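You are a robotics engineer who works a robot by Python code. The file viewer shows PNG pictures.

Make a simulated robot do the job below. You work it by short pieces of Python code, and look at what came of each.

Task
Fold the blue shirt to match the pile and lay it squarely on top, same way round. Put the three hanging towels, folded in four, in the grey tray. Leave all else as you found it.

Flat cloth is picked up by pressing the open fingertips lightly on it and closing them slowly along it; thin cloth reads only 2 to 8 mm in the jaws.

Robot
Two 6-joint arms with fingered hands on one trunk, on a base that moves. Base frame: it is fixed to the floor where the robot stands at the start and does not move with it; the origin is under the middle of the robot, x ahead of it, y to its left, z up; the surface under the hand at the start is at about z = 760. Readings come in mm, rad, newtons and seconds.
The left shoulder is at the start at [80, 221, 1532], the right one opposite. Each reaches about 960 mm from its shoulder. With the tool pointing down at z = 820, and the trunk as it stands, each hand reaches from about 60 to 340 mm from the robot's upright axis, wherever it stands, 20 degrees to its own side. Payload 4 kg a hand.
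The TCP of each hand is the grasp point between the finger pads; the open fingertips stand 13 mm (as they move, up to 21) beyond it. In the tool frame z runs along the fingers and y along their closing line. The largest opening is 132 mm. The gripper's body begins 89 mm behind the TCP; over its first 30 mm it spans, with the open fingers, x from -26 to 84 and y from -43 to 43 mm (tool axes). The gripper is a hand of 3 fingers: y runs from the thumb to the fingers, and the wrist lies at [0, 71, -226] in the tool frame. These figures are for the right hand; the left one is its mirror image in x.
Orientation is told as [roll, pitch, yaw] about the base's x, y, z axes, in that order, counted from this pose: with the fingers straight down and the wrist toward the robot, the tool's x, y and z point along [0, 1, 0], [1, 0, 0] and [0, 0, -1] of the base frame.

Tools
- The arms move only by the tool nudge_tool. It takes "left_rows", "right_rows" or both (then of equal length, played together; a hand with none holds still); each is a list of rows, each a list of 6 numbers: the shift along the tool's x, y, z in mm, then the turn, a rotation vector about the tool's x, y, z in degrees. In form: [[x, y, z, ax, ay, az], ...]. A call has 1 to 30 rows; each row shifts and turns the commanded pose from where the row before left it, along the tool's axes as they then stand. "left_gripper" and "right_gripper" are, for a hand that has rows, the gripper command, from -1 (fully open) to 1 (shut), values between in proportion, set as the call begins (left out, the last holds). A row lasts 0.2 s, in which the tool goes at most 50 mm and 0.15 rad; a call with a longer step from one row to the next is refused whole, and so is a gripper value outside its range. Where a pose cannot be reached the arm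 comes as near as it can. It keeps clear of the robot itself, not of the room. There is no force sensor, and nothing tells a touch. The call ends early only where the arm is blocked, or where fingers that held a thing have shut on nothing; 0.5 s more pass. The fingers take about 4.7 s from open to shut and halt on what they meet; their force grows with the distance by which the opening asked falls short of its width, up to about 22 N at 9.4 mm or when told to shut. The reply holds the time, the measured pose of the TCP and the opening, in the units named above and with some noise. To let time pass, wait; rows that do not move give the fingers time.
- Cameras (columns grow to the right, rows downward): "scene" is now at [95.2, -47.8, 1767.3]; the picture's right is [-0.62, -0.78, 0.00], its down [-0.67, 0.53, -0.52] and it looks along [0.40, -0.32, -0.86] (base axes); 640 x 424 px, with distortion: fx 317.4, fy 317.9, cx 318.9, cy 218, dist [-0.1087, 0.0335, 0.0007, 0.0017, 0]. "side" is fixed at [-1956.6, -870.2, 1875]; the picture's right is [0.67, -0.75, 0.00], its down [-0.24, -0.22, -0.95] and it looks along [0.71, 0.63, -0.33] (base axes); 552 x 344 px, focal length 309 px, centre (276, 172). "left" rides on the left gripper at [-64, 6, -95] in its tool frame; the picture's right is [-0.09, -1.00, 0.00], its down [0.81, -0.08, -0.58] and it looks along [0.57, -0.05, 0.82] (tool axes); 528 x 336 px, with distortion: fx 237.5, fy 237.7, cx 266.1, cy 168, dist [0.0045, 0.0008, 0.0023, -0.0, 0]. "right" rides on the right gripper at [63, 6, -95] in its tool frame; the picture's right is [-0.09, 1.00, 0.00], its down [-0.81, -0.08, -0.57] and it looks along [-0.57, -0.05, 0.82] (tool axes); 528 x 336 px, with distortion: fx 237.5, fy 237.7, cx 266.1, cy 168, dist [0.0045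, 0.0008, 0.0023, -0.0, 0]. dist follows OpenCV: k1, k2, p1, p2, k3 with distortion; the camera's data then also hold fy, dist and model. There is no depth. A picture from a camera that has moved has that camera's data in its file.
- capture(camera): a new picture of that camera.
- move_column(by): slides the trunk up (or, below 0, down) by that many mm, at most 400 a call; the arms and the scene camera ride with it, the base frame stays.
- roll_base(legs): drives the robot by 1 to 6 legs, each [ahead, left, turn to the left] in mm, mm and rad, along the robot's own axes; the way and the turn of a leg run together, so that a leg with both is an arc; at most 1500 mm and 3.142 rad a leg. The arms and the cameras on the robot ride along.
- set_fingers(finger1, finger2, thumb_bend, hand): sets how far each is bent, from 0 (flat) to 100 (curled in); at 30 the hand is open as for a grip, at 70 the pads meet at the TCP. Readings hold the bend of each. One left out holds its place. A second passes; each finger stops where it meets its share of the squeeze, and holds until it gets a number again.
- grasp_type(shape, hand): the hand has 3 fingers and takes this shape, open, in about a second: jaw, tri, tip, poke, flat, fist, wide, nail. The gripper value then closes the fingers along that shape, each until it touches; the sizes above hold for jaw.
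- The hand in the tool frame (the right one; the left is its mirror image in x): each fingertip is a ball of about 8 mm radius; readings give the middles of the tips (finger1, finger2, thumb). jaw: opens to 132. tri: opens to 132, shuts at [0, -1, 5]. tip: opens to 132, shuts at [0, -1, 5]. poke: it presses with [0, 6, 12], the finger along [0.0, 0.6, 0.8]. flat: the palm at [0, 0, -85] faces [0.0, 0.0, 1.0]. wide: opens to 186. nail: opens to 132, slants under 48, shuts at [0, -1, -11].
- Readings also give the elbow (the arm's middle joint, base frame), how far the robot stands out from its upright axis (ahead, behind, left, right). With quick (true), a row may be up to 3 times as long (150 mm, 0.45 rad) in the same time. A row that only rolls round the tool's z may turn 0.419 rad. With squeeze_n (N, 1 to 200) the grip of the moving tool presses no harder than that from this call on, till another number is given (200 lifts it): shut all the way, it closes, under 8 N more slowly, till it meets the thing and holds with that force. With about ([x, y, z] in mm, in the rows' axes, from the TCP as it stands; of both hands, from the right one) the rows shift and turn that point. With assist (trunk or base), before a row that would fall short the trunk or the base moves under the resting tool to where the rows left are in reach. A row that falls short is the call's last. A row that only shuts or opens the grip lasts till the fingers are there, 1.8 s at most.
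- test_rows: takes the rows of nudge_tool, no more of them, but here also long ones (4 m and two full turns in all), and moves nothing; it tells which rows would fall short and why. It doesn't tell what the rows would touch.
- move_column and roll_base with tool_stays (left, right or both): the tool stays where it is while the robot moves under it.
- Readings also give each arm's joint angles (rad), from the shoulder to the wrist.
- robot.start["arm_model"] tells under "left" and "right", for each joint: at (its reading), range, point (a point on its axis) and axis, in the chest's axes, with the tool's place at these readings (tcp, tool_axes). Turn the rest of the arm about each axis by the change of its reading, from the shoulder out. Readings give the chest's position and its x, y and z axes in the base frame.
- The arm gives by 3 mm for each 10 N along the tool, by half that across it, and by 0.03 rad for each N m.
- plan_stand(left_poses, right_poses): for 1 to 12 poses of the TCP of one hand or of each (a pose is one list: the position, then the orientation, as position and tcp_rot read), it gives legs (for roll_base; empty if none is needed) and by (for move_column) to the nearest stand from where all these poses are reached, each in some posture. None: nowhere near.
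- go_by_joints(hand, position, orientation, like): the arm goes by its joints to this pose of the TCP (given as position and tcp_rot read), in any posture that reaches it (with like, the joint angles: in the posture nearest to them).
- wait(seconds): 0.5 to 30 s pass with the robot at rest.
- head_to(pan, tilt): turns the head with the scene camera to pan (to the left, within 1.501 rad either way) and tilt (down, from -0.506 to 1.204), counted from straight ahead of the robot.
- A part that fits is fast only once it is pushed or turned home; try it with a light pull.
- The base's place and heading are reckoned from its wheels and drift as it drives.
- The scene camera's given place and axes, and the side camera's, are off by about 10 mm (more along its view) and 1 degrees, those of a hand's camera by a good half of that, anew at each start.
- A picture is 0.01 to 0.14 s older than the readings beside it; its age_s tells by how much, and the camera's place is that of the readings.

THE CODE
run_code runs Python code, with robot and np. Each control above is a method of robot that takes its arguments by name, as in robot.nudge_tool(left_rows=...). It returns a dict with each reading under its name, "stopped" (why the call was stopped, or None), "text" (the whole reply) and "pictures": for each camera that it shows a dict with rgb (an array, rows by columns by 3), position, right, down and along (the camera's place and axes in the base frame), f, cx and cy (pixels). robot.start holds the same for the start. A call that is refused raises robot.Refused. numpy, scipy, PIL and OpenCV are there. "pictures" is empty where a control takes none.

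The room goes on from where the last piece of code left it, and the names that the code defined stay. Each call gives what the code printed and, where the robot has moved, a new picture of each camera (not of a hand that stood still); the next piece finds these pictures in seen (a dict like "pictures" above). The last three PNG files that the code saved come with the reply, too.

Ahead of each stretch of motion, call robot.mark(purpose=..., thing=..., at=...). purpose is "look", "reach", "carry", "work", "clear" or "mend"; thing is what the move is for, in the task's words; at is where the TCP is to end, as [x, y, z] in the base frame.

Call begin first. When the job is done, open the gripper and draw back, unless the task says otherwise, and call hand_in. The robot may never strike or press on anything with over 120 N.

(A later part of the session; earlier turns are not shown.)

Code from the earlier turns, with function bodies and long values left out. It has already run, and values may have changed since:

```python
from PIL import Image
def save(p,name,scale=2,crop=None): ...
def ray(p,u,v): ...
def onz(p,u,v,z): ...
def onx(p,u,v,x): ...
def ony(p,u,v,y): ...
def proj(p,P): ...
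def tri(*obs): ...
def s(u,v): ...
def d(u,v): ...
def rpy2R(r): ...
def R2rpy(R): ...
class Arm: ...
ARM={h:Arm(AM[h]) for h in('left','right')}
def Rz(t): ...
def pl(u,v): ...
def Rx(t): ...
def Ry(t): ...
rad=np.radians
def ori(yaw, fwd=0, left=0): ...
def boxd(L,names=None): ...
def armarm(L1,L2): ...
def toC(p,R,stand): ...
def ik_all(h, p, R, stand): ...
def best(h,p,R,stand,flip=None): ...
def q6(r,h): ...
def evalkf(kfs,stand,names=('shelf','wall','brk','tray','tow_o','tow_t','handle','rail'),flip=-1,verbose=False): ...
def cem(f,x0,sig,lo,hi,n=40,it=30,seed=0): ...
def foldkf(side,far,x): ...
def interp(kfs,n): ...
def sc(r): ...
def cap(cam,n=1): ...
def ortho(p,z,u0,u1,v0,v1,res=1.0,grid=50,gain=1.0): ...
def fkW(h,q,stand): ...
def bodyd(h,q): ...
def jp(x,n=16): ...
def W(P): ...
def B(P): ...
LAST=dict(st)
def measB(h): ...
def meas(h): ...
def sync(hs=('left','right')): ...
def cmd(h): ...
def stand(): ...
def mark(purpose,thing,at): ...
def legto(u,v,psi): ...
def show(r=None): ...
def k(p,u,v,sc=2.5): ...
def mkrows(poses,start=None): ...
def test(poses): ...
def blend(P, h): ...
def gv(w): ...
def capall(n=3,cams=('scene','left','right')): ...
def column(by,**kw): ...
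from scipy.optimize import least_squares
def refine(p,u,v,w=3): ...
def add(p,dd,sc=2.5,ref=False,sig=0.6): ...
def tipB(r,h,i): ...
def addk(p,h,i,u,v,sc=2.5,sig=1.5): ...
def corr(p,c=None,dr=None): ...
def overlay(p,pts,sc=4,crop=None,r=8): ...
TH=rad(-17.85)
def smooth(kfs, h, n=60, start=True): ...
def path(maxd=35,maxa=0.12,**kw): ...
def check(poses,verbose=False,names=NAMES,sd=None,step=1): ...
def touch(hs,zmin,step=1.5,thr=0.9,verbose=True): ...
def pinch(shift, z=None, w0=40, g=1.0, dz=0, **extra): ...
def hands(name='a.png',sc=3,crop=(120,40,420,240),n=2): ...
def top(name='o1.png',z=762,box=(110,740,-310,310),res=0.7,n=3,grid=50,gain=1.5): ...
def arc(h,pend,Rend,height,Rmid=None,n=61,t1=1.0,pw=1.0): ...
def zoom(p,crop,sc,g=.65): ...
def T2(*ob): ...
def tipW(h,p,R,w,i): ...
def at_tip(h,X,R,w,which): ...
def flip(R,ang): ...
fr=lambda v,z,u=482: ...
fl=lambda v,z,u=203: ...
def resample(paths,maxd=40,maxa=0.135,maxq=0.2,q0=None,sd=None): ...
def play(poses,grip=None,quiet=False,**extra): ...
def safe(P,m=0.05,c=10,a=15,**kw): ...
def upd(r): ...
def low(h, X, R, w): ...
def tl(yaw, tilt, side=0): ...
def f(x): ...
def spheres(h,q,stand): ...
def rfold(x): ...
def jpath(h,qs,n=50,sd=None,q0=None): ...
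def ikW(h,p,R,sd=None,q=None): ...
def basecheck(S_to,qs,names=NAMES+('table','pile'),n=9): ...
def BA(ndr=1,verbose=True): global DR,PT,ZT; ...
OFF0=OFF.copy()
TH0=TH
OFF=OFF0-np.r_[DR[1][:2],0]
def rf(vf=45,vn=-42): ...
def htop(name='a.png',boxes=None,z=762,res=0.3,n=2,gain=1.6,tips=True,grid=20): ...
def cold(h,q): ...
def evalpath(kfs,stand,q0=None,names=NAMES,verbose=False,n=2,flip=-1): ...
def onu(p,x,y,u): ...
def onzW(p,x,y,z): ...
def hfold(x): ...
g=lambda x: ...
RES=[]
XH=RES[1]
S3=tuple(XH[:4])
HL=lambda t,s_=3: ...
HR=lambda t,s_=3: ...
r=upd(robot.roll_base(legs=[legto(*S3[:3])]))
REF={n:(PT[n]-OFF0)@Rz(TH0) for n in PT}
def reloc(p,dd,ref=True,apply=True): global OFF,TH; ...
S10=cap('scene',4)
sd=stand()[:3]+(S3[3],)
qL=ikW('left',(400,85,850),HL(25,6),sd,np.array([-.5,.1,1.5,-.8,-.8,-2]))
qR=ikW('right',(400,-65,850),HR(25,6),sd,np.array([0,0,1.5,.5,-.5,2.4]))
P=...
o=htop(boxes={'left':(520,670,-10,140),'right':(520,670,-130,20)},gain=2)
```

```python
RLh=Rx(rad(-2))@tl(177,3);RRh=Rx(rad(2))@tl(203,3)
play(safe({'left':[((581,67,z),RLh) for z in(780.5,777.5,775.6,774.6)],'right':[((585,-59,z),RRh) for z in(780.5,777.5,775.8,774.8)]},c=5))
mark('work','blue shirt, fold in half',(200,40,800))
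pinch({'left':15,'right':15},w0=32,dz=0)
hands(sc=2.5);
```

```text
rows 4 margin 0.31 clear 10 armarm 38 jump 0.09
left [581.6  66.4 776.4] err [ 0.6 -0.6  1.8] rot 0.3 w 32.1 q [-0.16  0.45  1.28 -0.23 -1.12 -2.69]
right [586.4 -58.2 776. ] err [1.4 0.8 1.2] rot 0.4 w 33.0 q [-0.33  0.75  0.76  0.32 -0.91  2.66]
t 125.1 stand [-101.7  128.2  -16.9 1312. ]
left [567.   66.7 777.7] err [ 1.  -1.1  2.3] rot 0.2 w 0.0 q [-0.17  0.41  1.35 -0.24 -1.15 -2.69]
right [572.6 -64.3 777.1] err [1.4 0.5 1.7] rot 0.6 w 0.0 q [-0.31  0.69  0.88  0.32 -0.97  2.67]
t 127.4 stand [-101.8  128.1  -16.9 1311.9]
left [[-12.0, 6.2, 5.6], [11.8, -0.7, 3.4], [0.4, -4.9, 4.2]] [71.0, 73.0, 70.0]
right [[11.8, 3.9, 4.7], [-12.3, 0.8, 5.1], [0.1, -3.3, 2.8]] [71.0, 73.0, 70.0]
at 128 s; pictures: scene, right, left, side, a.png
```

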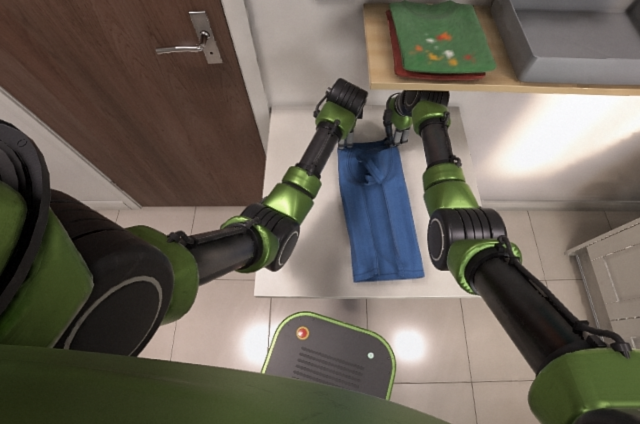

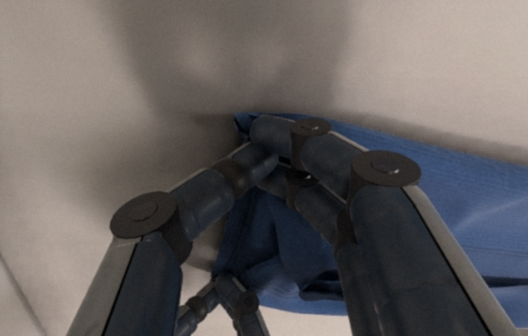

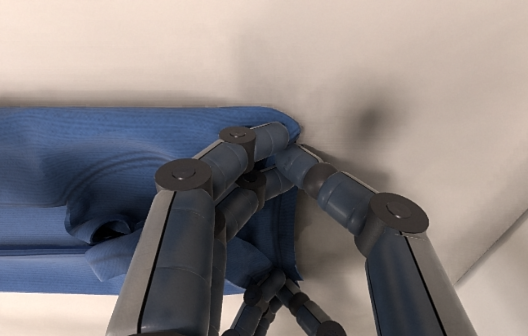

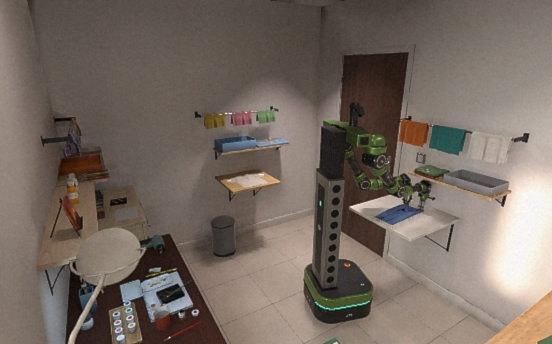

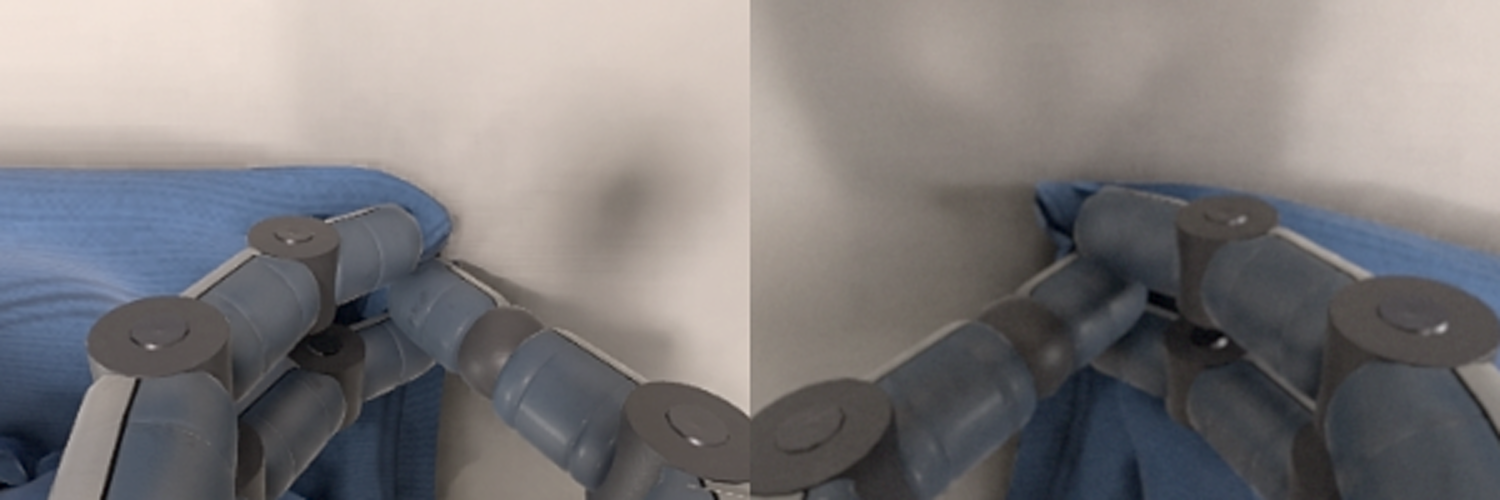

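```python
P=path(left=[((560,66.5,797),HL(9,3))],right=[((565,-65,797),HR(9,3))],maxd=6)
play(safe(P,c=5))
o=capall(3);Image.fromarray(np.hstack([zoom(o['left'],(170,80,370,330),3.2,.6),zoom(o['right'],(170,80,370,330),3.2,.5)])).save('a.png')
for h in ARM: print(LAST[h+'_fingertips'])
```

```text
rows 4 margin 0.34 clear 10 armarm 48 jump 0.09
left [560.4  66.  796.2] err [ 0.4 -0.5 -0.8] rot 0.3 w 0.0 q [-0.22  0.27  1.55 -0.37 -1.04 -2.61]
right [565.7 -64.2 796.6] err [ 0.7  0.8 -0.4] rot 0.2 w 0.0 q [-0.3   0.5   1.21  0.37 -0.91  2.64]
t 129.3 stand [-101.1  127.9  -16.9 1311.9]
[[-12.0, 6.2, 5.6], [11.8, -0.7, 3.4], [0.4, -4.9, 4.2]]
[[11.9, 0.5, 4.2], [-12.3, 0.8, 5.1], [0.4, -1.6, 3.0]]
at 129 s; pictures: scene, right, left, side, a.png
```

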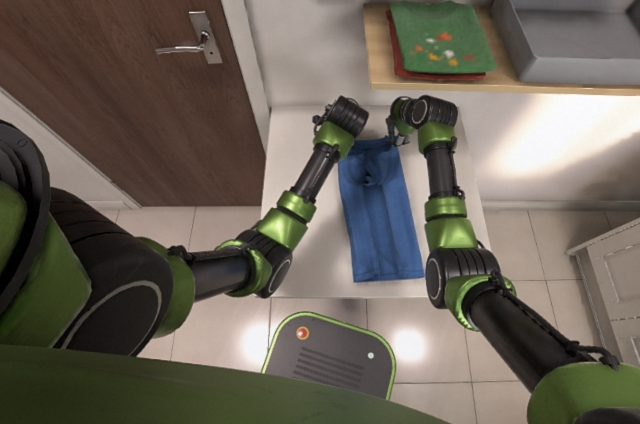

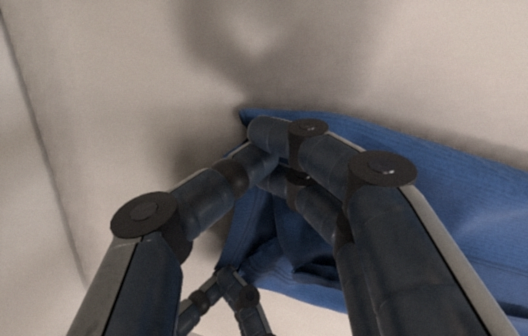

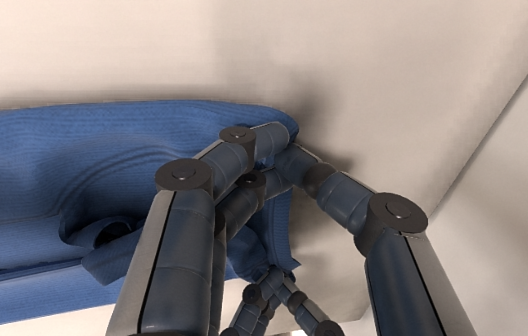

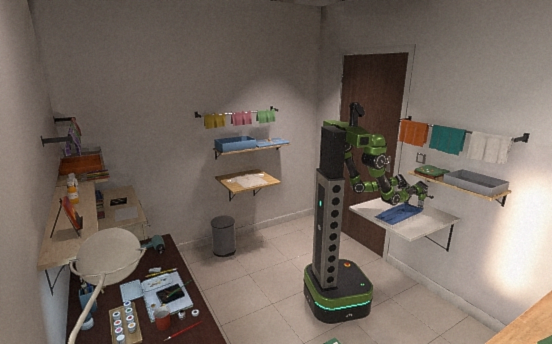

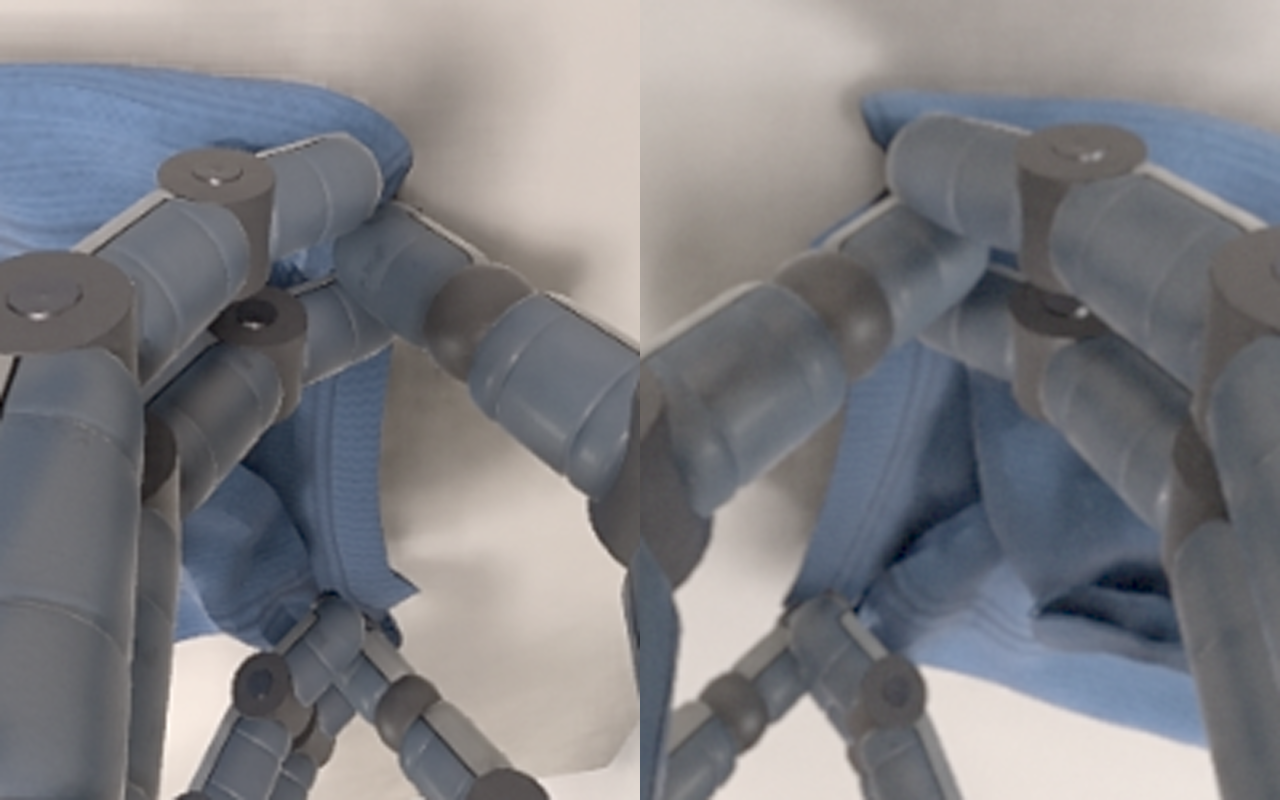

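```python
cs,cr,cl=corr(o['scene']),corr(o['right']),corr(o['left'])
print('neck tip R',T2((cl,300,264.5),(cr,223.7,157)))
print('corner R',T2((cl,294,280),(cr,239.5,110.5)))
for z in(762,775,785): print(z,onzW(cr,239.5,110.5,z),onzW(cl,298,129,z))
print([W(tipB(LAST,'right',i)).round() for i in range(3)],[W(tipB(LAST,'left',i)).round() for i in range(3)])
Image.fromarray(np.hstack([zoom(o['scene'],(325,115,425,195),8,.6),zoom(o['left'],(235,230,335,310),8,.6)])).save('a.png')
```

```text
neck tip R (array([585.7, -50.8, 789.8]), [0.0, 0.0])
corner R (array([583.8, -78.7, 788.8]), [0.2, 0.2])
762 [587.92 -65.69 762.  ] [577.8   65.65 762.  ]
775 [586.03 -71.97 775.  ] [573.48  72.92 775.  ]
785 [584.57 -76.8  785.  ] [570.15  78.52 785.  ]
[array([571., -75., 793.]), array([561., -53., 791.]), array([568., -64., 794.])] [array([556.,  78., 789.]), array([561.,  54., 793.]), array([566.,  65., 793.])]
at 129 s; pictures: a.png
```

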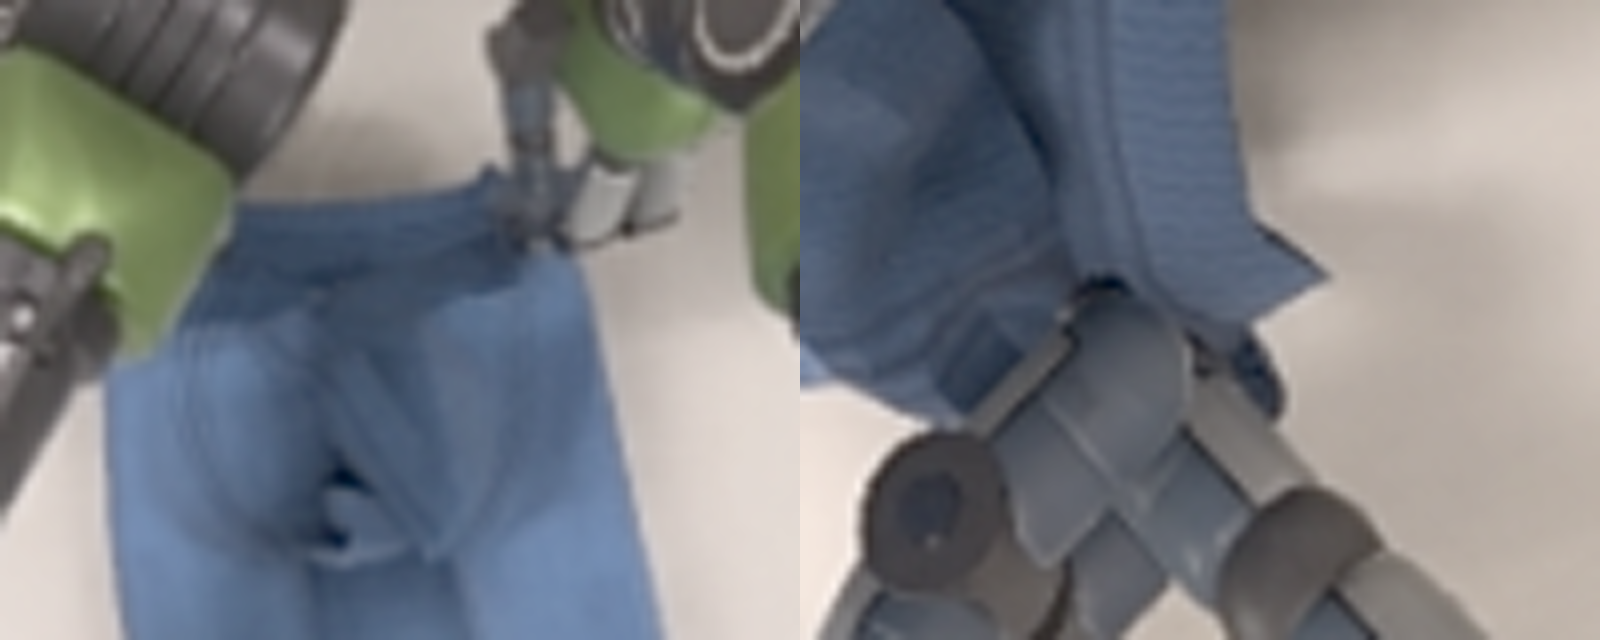

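```python
P=path(left=[((530,64,828),HL(24,5)),((470,60,866),HL(40,7)),((390,54,888),HL(47,7)),((300,47,866),HL(50,7)),((245,43,828),HL(50,7))],
       right=[((535,-66,828),HR(24,5)),((476,-70,866),HR(40,7)),((396,-76,888),HR(47,7)),((306,-83,866),HR(50,7)),((251,-87,828),HR(50,7))],maxd=16,maxa=0.07)
play(safe(P,c=5))
o=capall(3);Image.fromarray(np.hstack([ortho(corr(o['scene']),770,110,500,-220,200,0.6,50,1.6),np.vstack([zoom(o['left'],(100,60,460,222),2),zoom(o['right'],(100,60,460,223),2)])[:650]])).save('a.png')
```

```text
rows 24 margin 0.38 clear 14 armarm 59 jump 0.14
left [244.2  43.  828. ] err [-0.8  0.   0. ] rot 0.3 w 0.0 q [-1.31 -0.33  1.93 -1.57 -1.57 -1.52]
right [251.8 -86.2 828. ] err [0.8 0.8 0. ] rot 0.3 w 0.0 q [-0.15 -0.67  2.13  1.81 -0.42  1.12]
t 135.4 stand [-104.8  128.4  -16.9 1311.9]
at 135 s; pictures: scene, right, left, side, a.png
```

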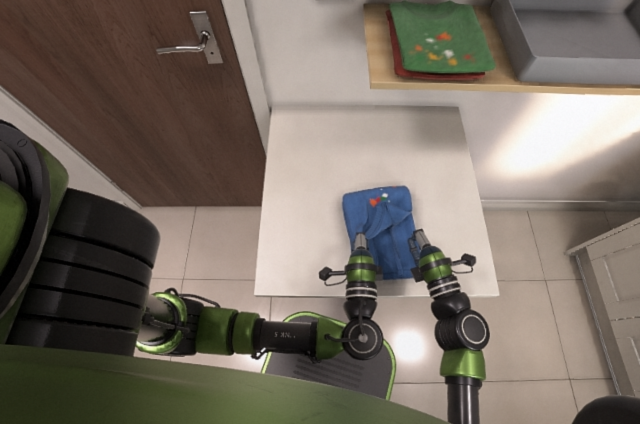

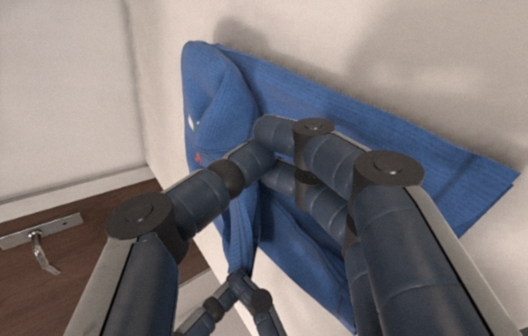

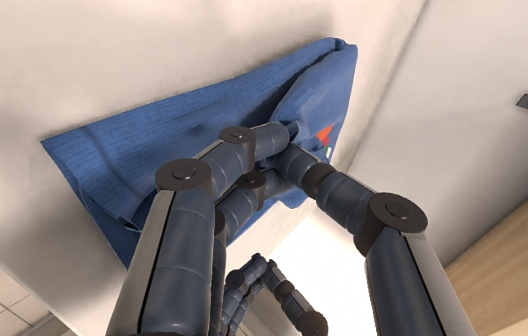

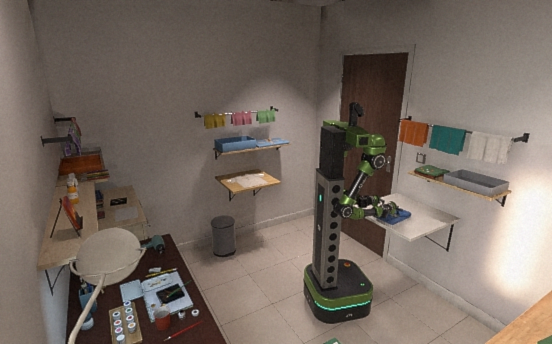

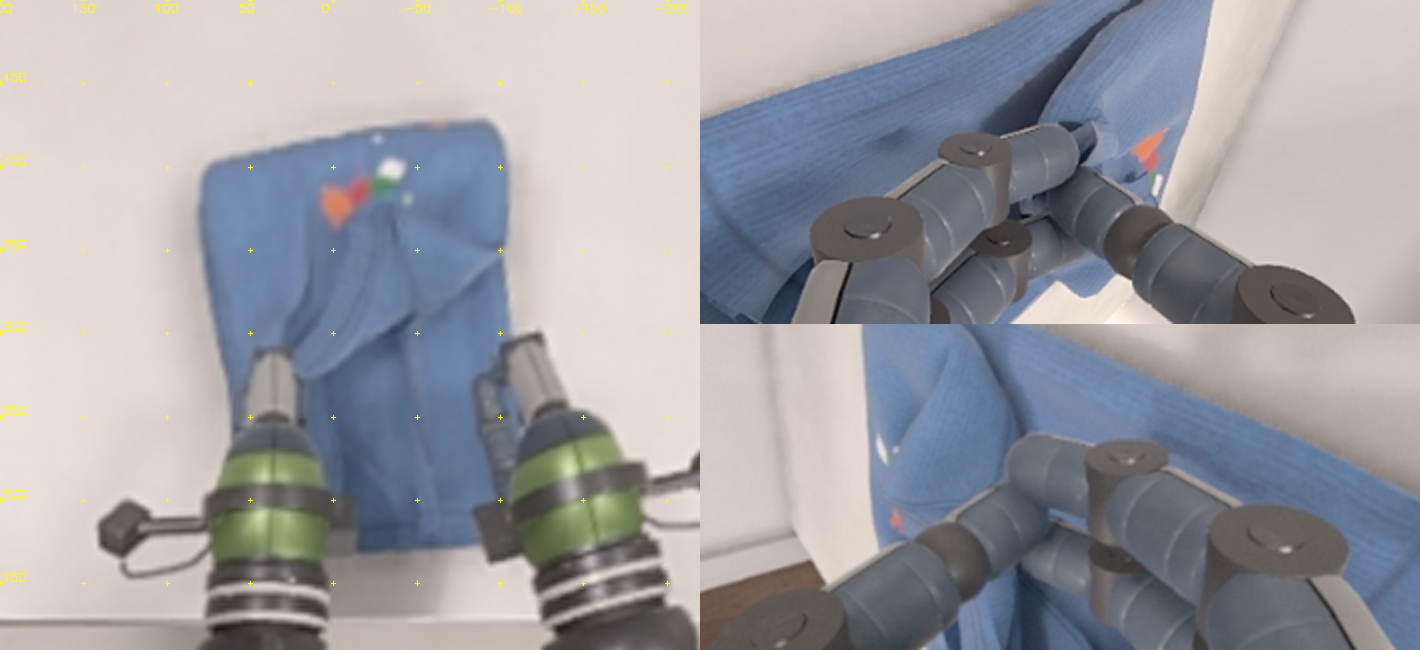

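```python
o=capall(6)
Image.fromarray(np.hstack([zoom(o['scene'],(335,178,435,258),8,.6),zoom(o['right'],(160,30,320,270),2.667,.6)[:640]])).save('a.png')
Image.fromarray(zoom(o['left'],(230,20,390,240),4,.6)).save('b.png')
```

```text
at 135 s; pictures: a.png, b.png
```

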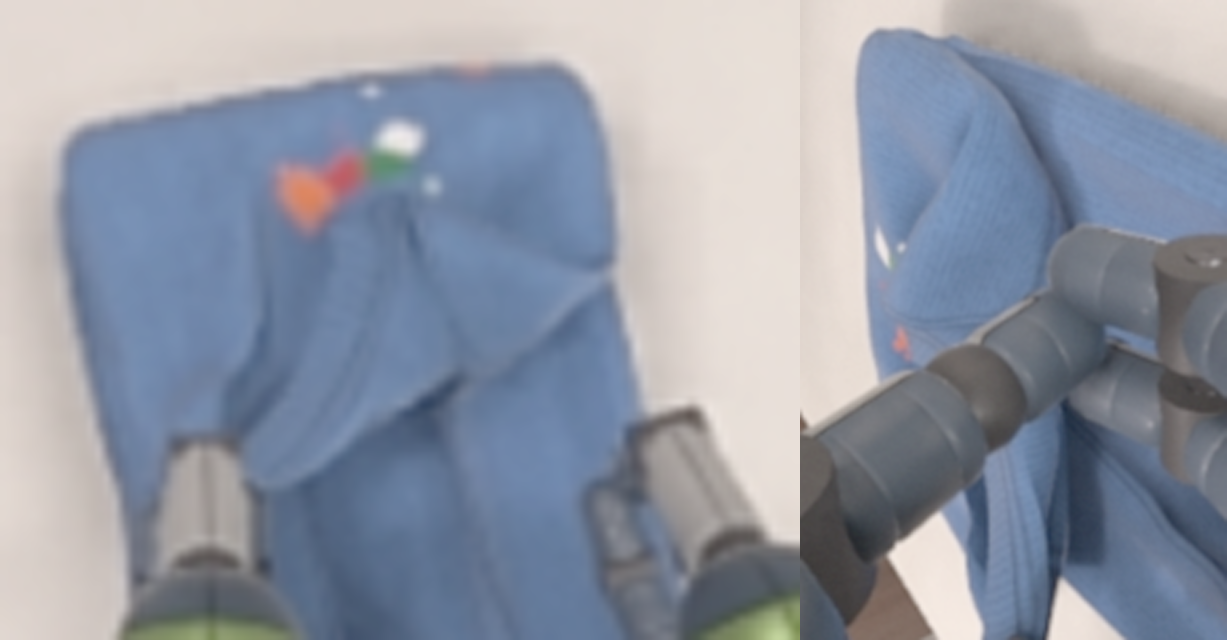

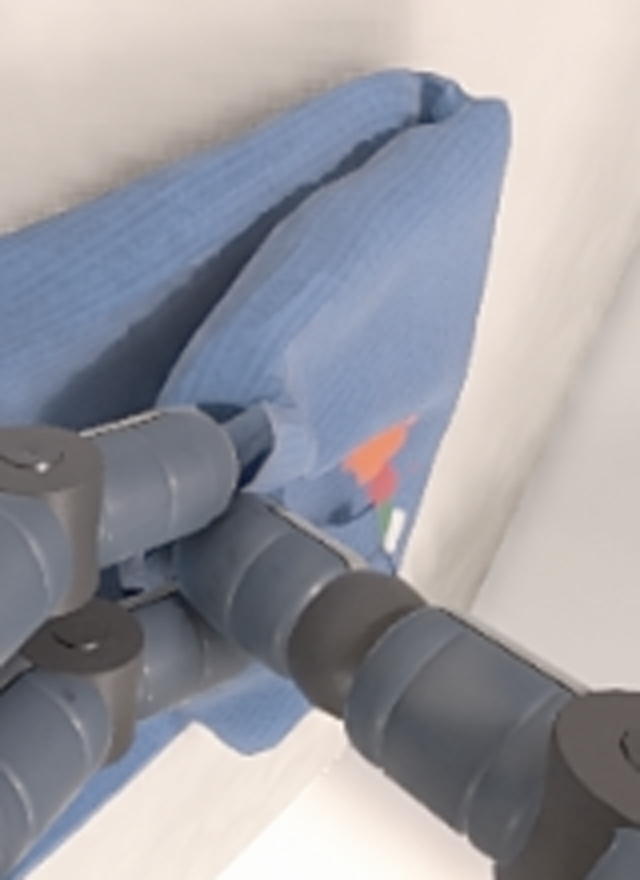

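```python
cs,cr,cl=corr(o['scene']),corr(o['right']),corr(o['left'])
for n,a,b in(('corner',(386.3,203),(193,148)),('ear base R',(411,211.5),(229,62)),('white',(384.5,195),(191,121)),('orange',(373,202),(198,158)),('far R',(406,186.5),(190,42)),('seam base',(393,224),(240,140))):
    print(n,T2((cs,*a),(cr,*b)))
print('orange',T2((cs,373,202),(cl,323,135)),'white',T2((cs,384.5,195),(cl,329,152)))
print('hemL',onzW(cl,41,141,763),'hemR',onzW(cr,518,176,763),onzW(cs,353,281,763),onzW(cs,424,277,763),'foldL',T2((cs,343.5,195),(cl,356,46)))
Image.fromarray(ortho(cs,792,200,440,-160,100,0.3,20,1.8)).save('a.png')
```

```text
corner (array([346.8, -25.4, 818.7]), [3.2, 3.2])
ear base R (array([340. , -96.2, 792.3]), [1.5, 1.5])
white (array([380.5, -27.5, 802.4]), [0.6, 0.6])
orange (array([359.9,   3.3, 803.9]), [0.0, 0.0])
far R (array([413.2, -89.5, 789. ]), [1.1, 1.1])
seam base (array([307.2, -47.4, 793.9]), [4.0, 4.0])
orange (array([360.4,   1.2, 800.5]), [2.0, 2.0]) white (array([379.1, -27.6, 805.5]), [0.4, 0.4])
hemL [164.45  55.53 763.  ] hemR [ 175.41 -112.92  763.  ] [165.83  57.44 763.  ] [ 175.36 -117.57  763.  ] foldL (array([385.1,  77.8, 794.2]), [0.1, 0.1])
at 135 s; pictures: a.png
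```

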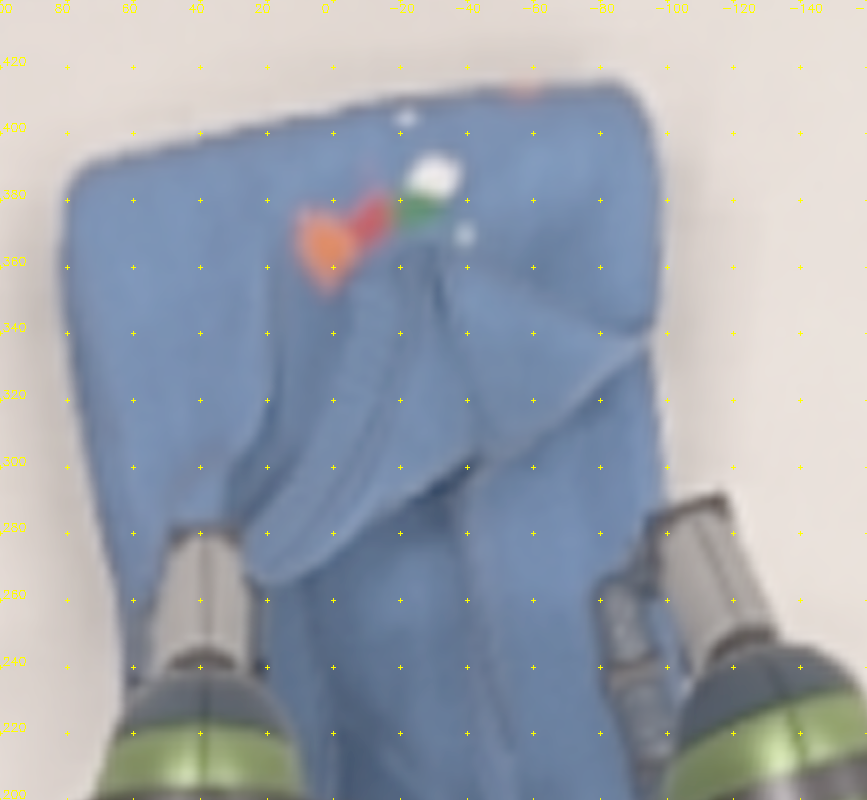

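```python
mark('mend','blue shirt, right shoulder corner',(345,-29,819))
RE=tl(212,0)
P=path(right=[((285,-75,858),HR(30,4)),((340,-34,856),tl(211,-6)),((346,-28,832),RE)],maxd=20)
play(safe(P),grip={'right':gv(36)})
o2=capall(3);cr2=corr(o2['right'])
Image.fromarray(np.hstack([zoom(o2['right'],(130,40,400,270),3,.6),zoom(o2['left'],(260,60,400,290),3,.6)])).save('a.png')
print([W(tipB(LAST,'right',i)).round() for i in range(3)],proj(cr2,B([347,-25,819])))
```

```text
rows 13 margin 0.26 clear 117 armarm 41 jump 0.20
left [244.8  43.2 827.8] err [-0.2  0.2 -0.2] rot 0.3 w 0.0 q [-1.31 -0.33  1.93 -1.57 -1.58 -1.52]
right [348.  -27.2 832.3] err [2.  0.8 0.3] rot 0.2 w 36.3 q [-0.41  0.06  1.98  0.29 -1.39  2.73]
t 138.6 stand [-103.5  128.4  -16.9 1311.9]
[array([333., -51., 827.]), array([320., -30., 827.]), array([371., -14., 828.])] [[264.64 147.63]]
at 139 s; pictures: scene, right, side, a.png
```

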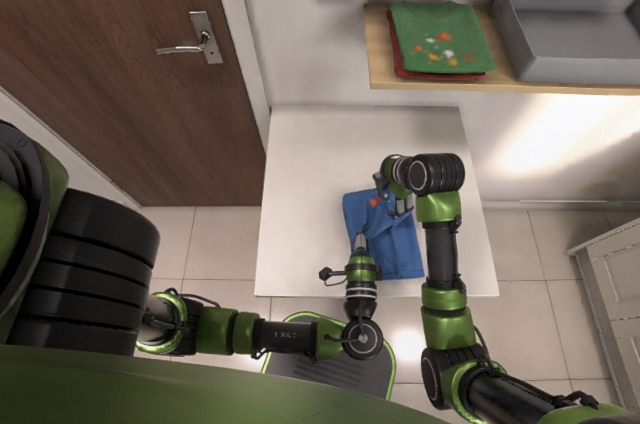

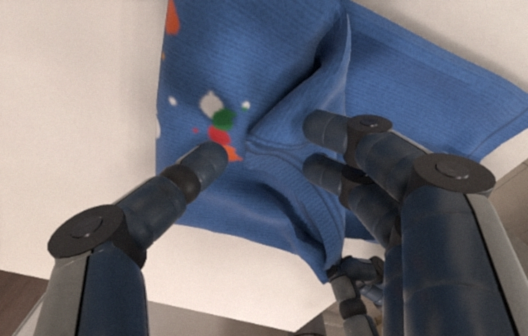

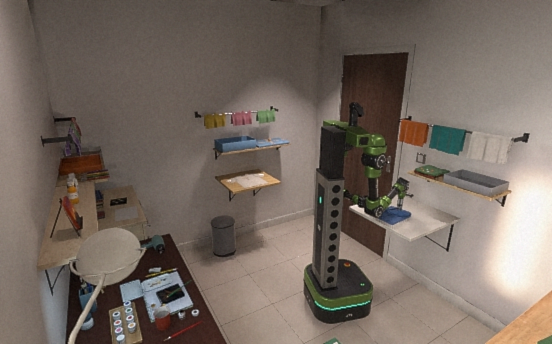

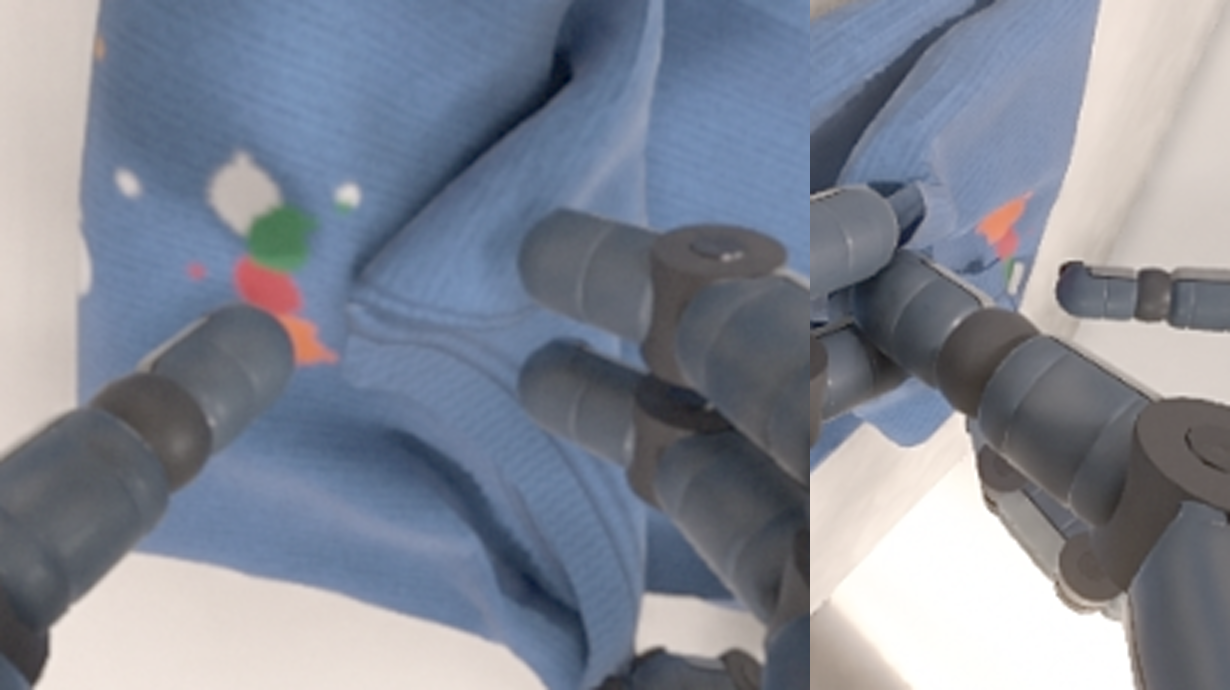

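```python
print('corner',T2((cr2,247,137),(cs,386.3,203)),T2((cr2,247,137),(cr,193,148)))
print('white',T2((cr2,210.5,104),(cs,384.5,195)),T2((cr2,210.5,104),(cl,329,152)))
print('dot',T2((cr2,245.5,104.5),(cs,389,201.2)))
print('neck tip',T2((cr2,245,166),(cs,382,202.5)))
print('base',T2((cr2,349,2),(cr,229,62)),'seam',T2((cr2,343,130),(cs,393,224)))
Image.fromarray(np.hstack([ortho(cr2,z,290,400,-100,30,0.2,10,1.8) for z in(803,812)])).save('a.png')
```

```text
corner (array([354.9, -26.4, 813.9]), [3.3, 3.3]) (array([354.8, -18.9, 811.1]), [3.5, 3.5])
white (array([380.9, -27.8, 802.8]), [0.2, 0.2]) (array([380.8, -28.8, 805. ]), [0.3, 0.3])
dot (array([363.4, -37.2, 803.6]), [1.2, 1.2])
neck tip (array([350.8, -14.4, 823.5]), [2.4, 2.4])
base (array([340.4, -98.2, 793.5]), [0.7, 0.7]) seam (array([303. , -45.1, 794.4]), [0.1, 0.1])
at 139 s; pictures: a.png
```

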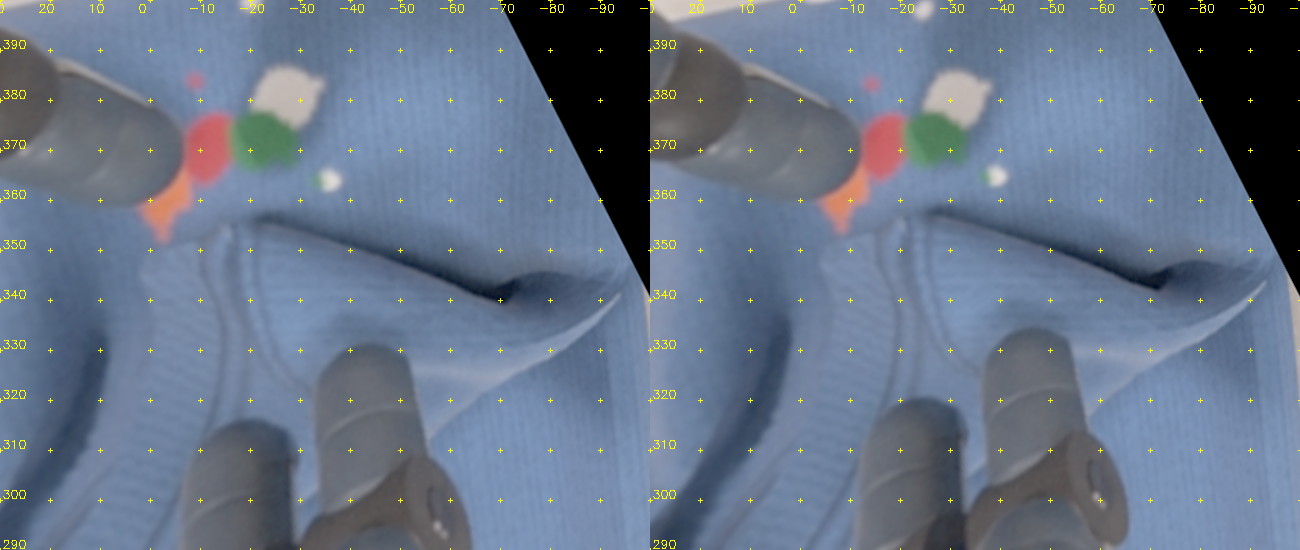

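```python
RE=tl(210,-2)
play({'right':[((344,-29,z),RE) for z in(826,820,816.5,815.8)]},quiet=True)
o1=capall(1,('right',))
pinch({'right':17},w0=36)
o2=capall(2,('right','left'))
Image.fromarray(np.hstack([zoom(o1['right'],(180,50,380,250),3,.6),zoom(o2['right'],(180,50,380,250),3,.6),zoom(o2['left'],(280,70,380,270),3,.6)])).save('a.png')
```

```text
left [245.   43.1 827.7] err [ 0.   0.1 -0.3] rot 0.3 w 0.0 q [-1.31 -0.33  1.93 -1.57 -1.57 -1.52]
right [331.3 -36.8 815.8] err [2.  0.7 0.6] rot 0.1 w 0.0 q [-0.38 -0.02  2.01  0.3  -1.31  2.73]
t 142.7 stand [-103.6  128.4  -16.9 1311.9]
right [[12.2, 4.0, 6.8], [-12.6, 2.1, 5.7], [-0.3, -8.3, 5.3]] [71.0, 72.0, 70.0]
at 143 s; pictures: scene, right, side, a.png
```

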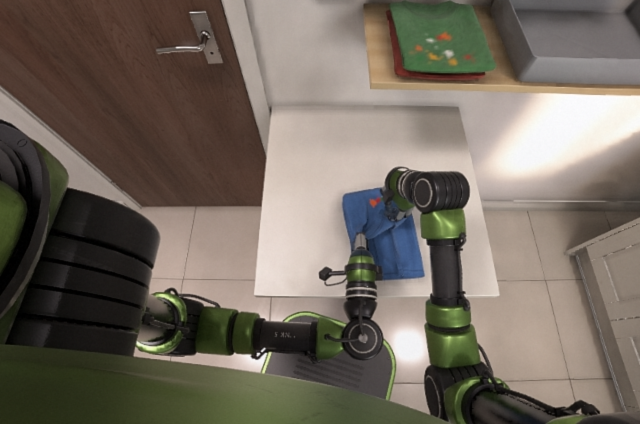

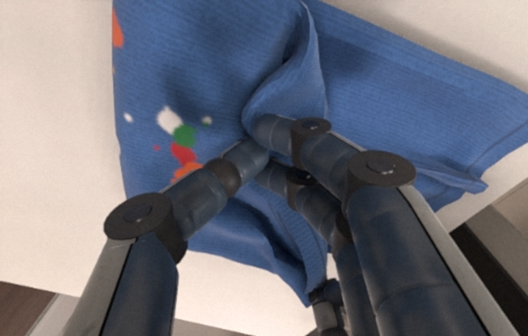

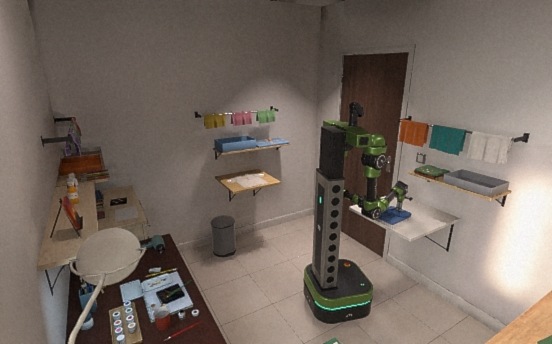

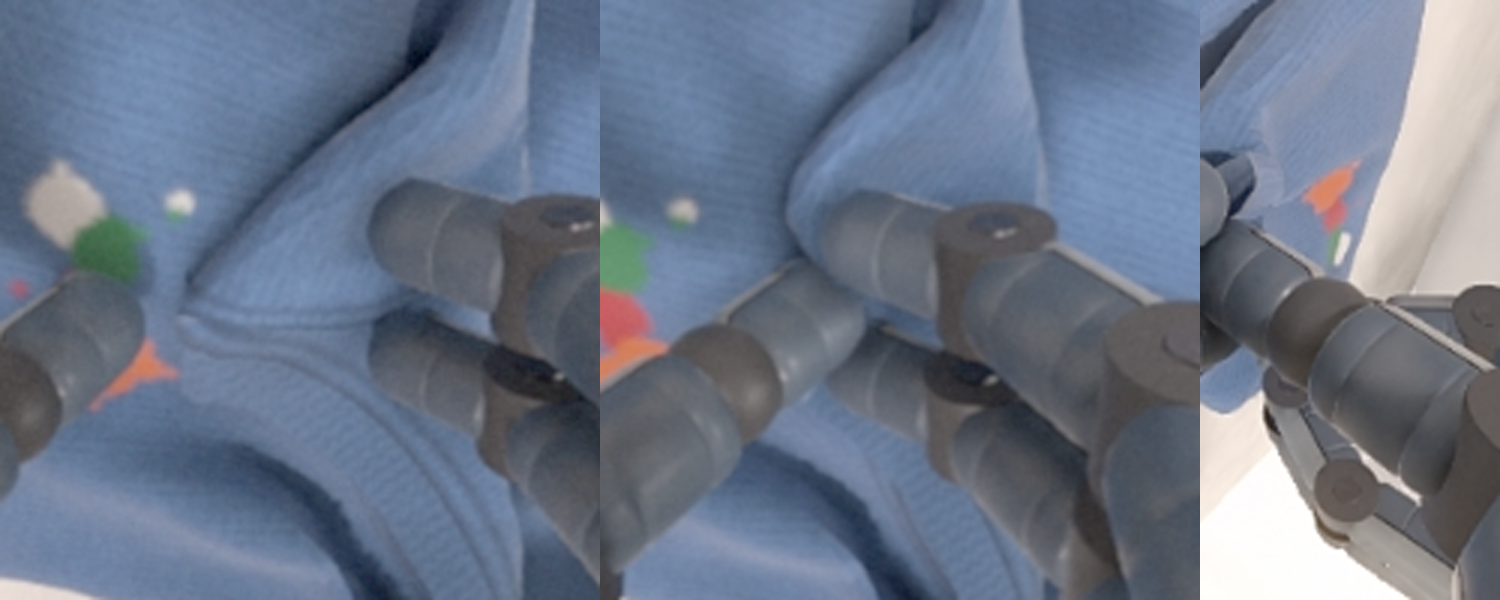

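```python
P=path(right=[((320,-44,836),tl(210,-14)),((290,-64,846),tl(210,-32)),((255,-82,832),tl(208,-46))],maxd=10,maxa=0.07)
play(safe(P))
o=capall(2);Image.fromarray(np.hstack([ortho(corr(o['scene']),790,110,460,-200,130,0.5,50,1.6),zoom(o['right'],(130,20,380,300),2.5,.6)])).save('a.png');print(LAST['right_fingertips'])
```

```text
rows 12 margin 0.08 clear 152 armarm 55 jump 0.13
left [244.3  43.2 827.9] err [-0.7  0.2 -0.1] rot 0.3 w 0.0 q [-1.31 -0.33  1.93 -1.57 -1.57 -1.52]
right [255.9 -81.  832.3] err [0.9 1.  0.3] rot 0.3 w 0.0 q [ 0.13 -0.55  2.13  1.48 -0.93  1.63]
t 146.3 stand [-104.6  128.5  -16.9 1311.9]
[[12.2, 4.0, 6.8], [-11.7, -1.9, 4.8], [0.6, -5.3, 4.2]]
at 146 s; pictures: scene, right, side, a.png
```

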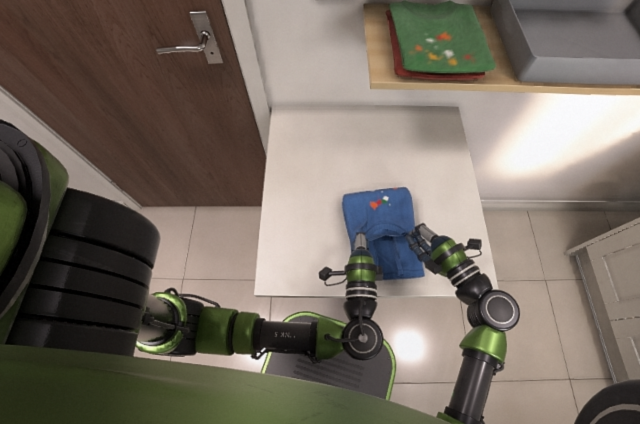

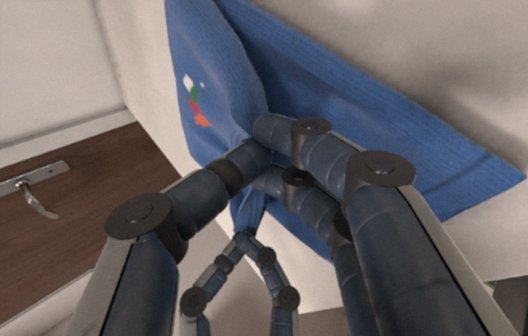

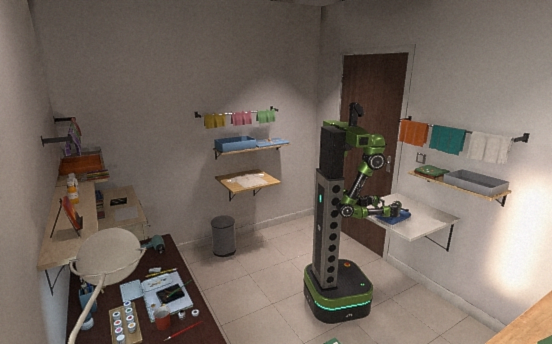

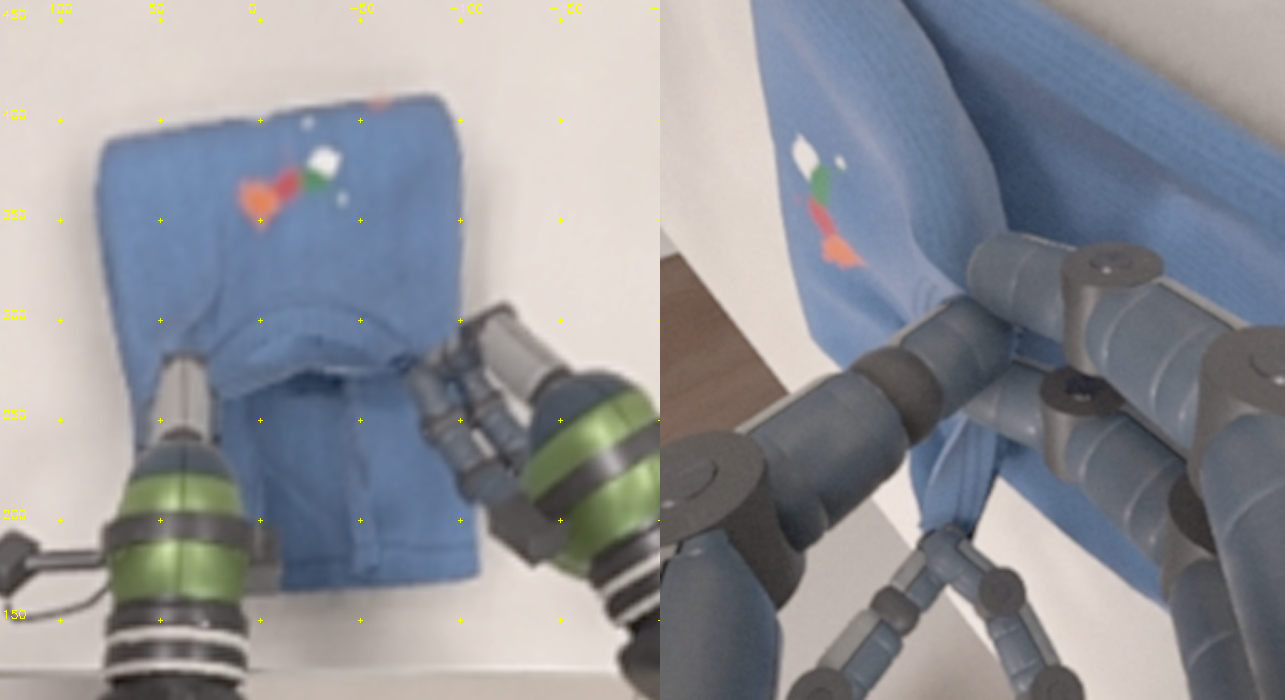

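```python
mark('work','blue shirt, fold in half',(182,37,800))
P=path(left=[((215,40,820),HL(48,6)),((184,37,802),HL(46,5))],right=[((224,-90,822),tl(202,-46)),((193,-96,802),tl(197,-46))],maxd=8,maxa=0.07)
play(safe(P,m=0.02))
o=capall(2);Image.fromarray(np.hstack([ortho(corr(o['scene']),780,110,460,-200,130,0.5,50,1.6),np.vstack([zoom(o['left'],(120,40,440,215),2),zoom(o['right'],(120,40,440,215),2)])])).save('a.png');print(LAST['right_fingertips'])
```

```text
rows 9 margin -0.15 clear 284 armarm 78 jump 0.03
l [238  42 827] [-1.3 -0.3  1.9 -1.6 -1.6 -1.5] m0.42 shelf 297 | r [248 -84 830] [ 0.2 -0.6  2.1  1.5 -0.9  1.6] m0.06 shelf 284 | aa 90
l [217  40 821] [-1.4 -0.3  1.9 -1.5 -1.7 -1.5] m0.36 shelf 316 | r [226 -90 823] [ 0.2 -0.6  2.1  1.5 -0.9  1.5] m-0.01 shelf 306 | aa 87
l [197  38 811] [-1.5 -0.3  1.9 -1.5 -1.7 -1.5] m0.29 shelf 337 | r [205 -94 811] [ 0.2 -0.7  2.1  1.6 -0.8  1.4] m-0.09 shelf 329 | aa 84
l [184  37 802] [-1.5 -0.3  1.9 -1.5 -1.8 -1.5] m0.26 shelf 352 | r [193 -96 802] [ 0.3 -0.7  2.1  1.6 -0.8  1.4] m-0.15 shelf 344 | aa 78
rows 9 margin -0.15 clear 284 armarm 78 jump 0.10
Traceback (most recent call last):
  File "code73", line 4, in <module>
    play(safe(P,m=0.02))
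         ~~~~^^^^^^^^^^
  File "code37", line 37, in safe
    if not(r[0]>m and r[1]>c and r[2]>a): check(P,**{**kw,'verbose':True,'step':3});raise RuntimeError('unsafe')
                                                                                    ^^^^^^^^^^^^^^^^^^^^^^^^^^^^
RuntimeError: unsafe
at 146 s; pictures: none, as the robot has not moved
```

```python
P=path(left=[((215,40,820),HL(48,8)),((184,37,802),HL(46,8))],right=[((224,-90,822),tl(194,-46)),((193,-96,802),tl(183,-45))],maxd=8,maxa=0.07)
play(safe(P,m=0.02))
o=capall(2);Image.fromarray(np.hstack([ortho(corr(o['scene']),780,110,460,-200,130,0.5,50,1.6),np.vstack([zoom(o['left'],(120,40,440,215),2),zoom(o['right'],(120,40,440,215),2)])])).save('a.png');print(LAST['right_fingertips'])
```

```text
rows 11 margin 0.08 clear 284 armarm 50 jump 0.20
left [183.4  37.4 801.8] err [-0.6  0.4 -0.2] rot 0.3 w 0.0 q [-1.51 -0.3   1.88 -1.51 -1.76 -1.46]
right [194.9 -94.7 801.8] err [ 1.9  1.3 -0.2] rot 0.4 w 0.0 q [-0.29 -0.81  2.15  2.75 -0.15  0.39]
t 150.3 stand [-105.1  128.2  -16.9 1311.9]
[[12.2, 4.0, 6.8], [-11.7, -1.9, 4.8], [0.4, -5.5, 3.9]]
at 150 s; pictures: scene, right, left, side, a.png
```

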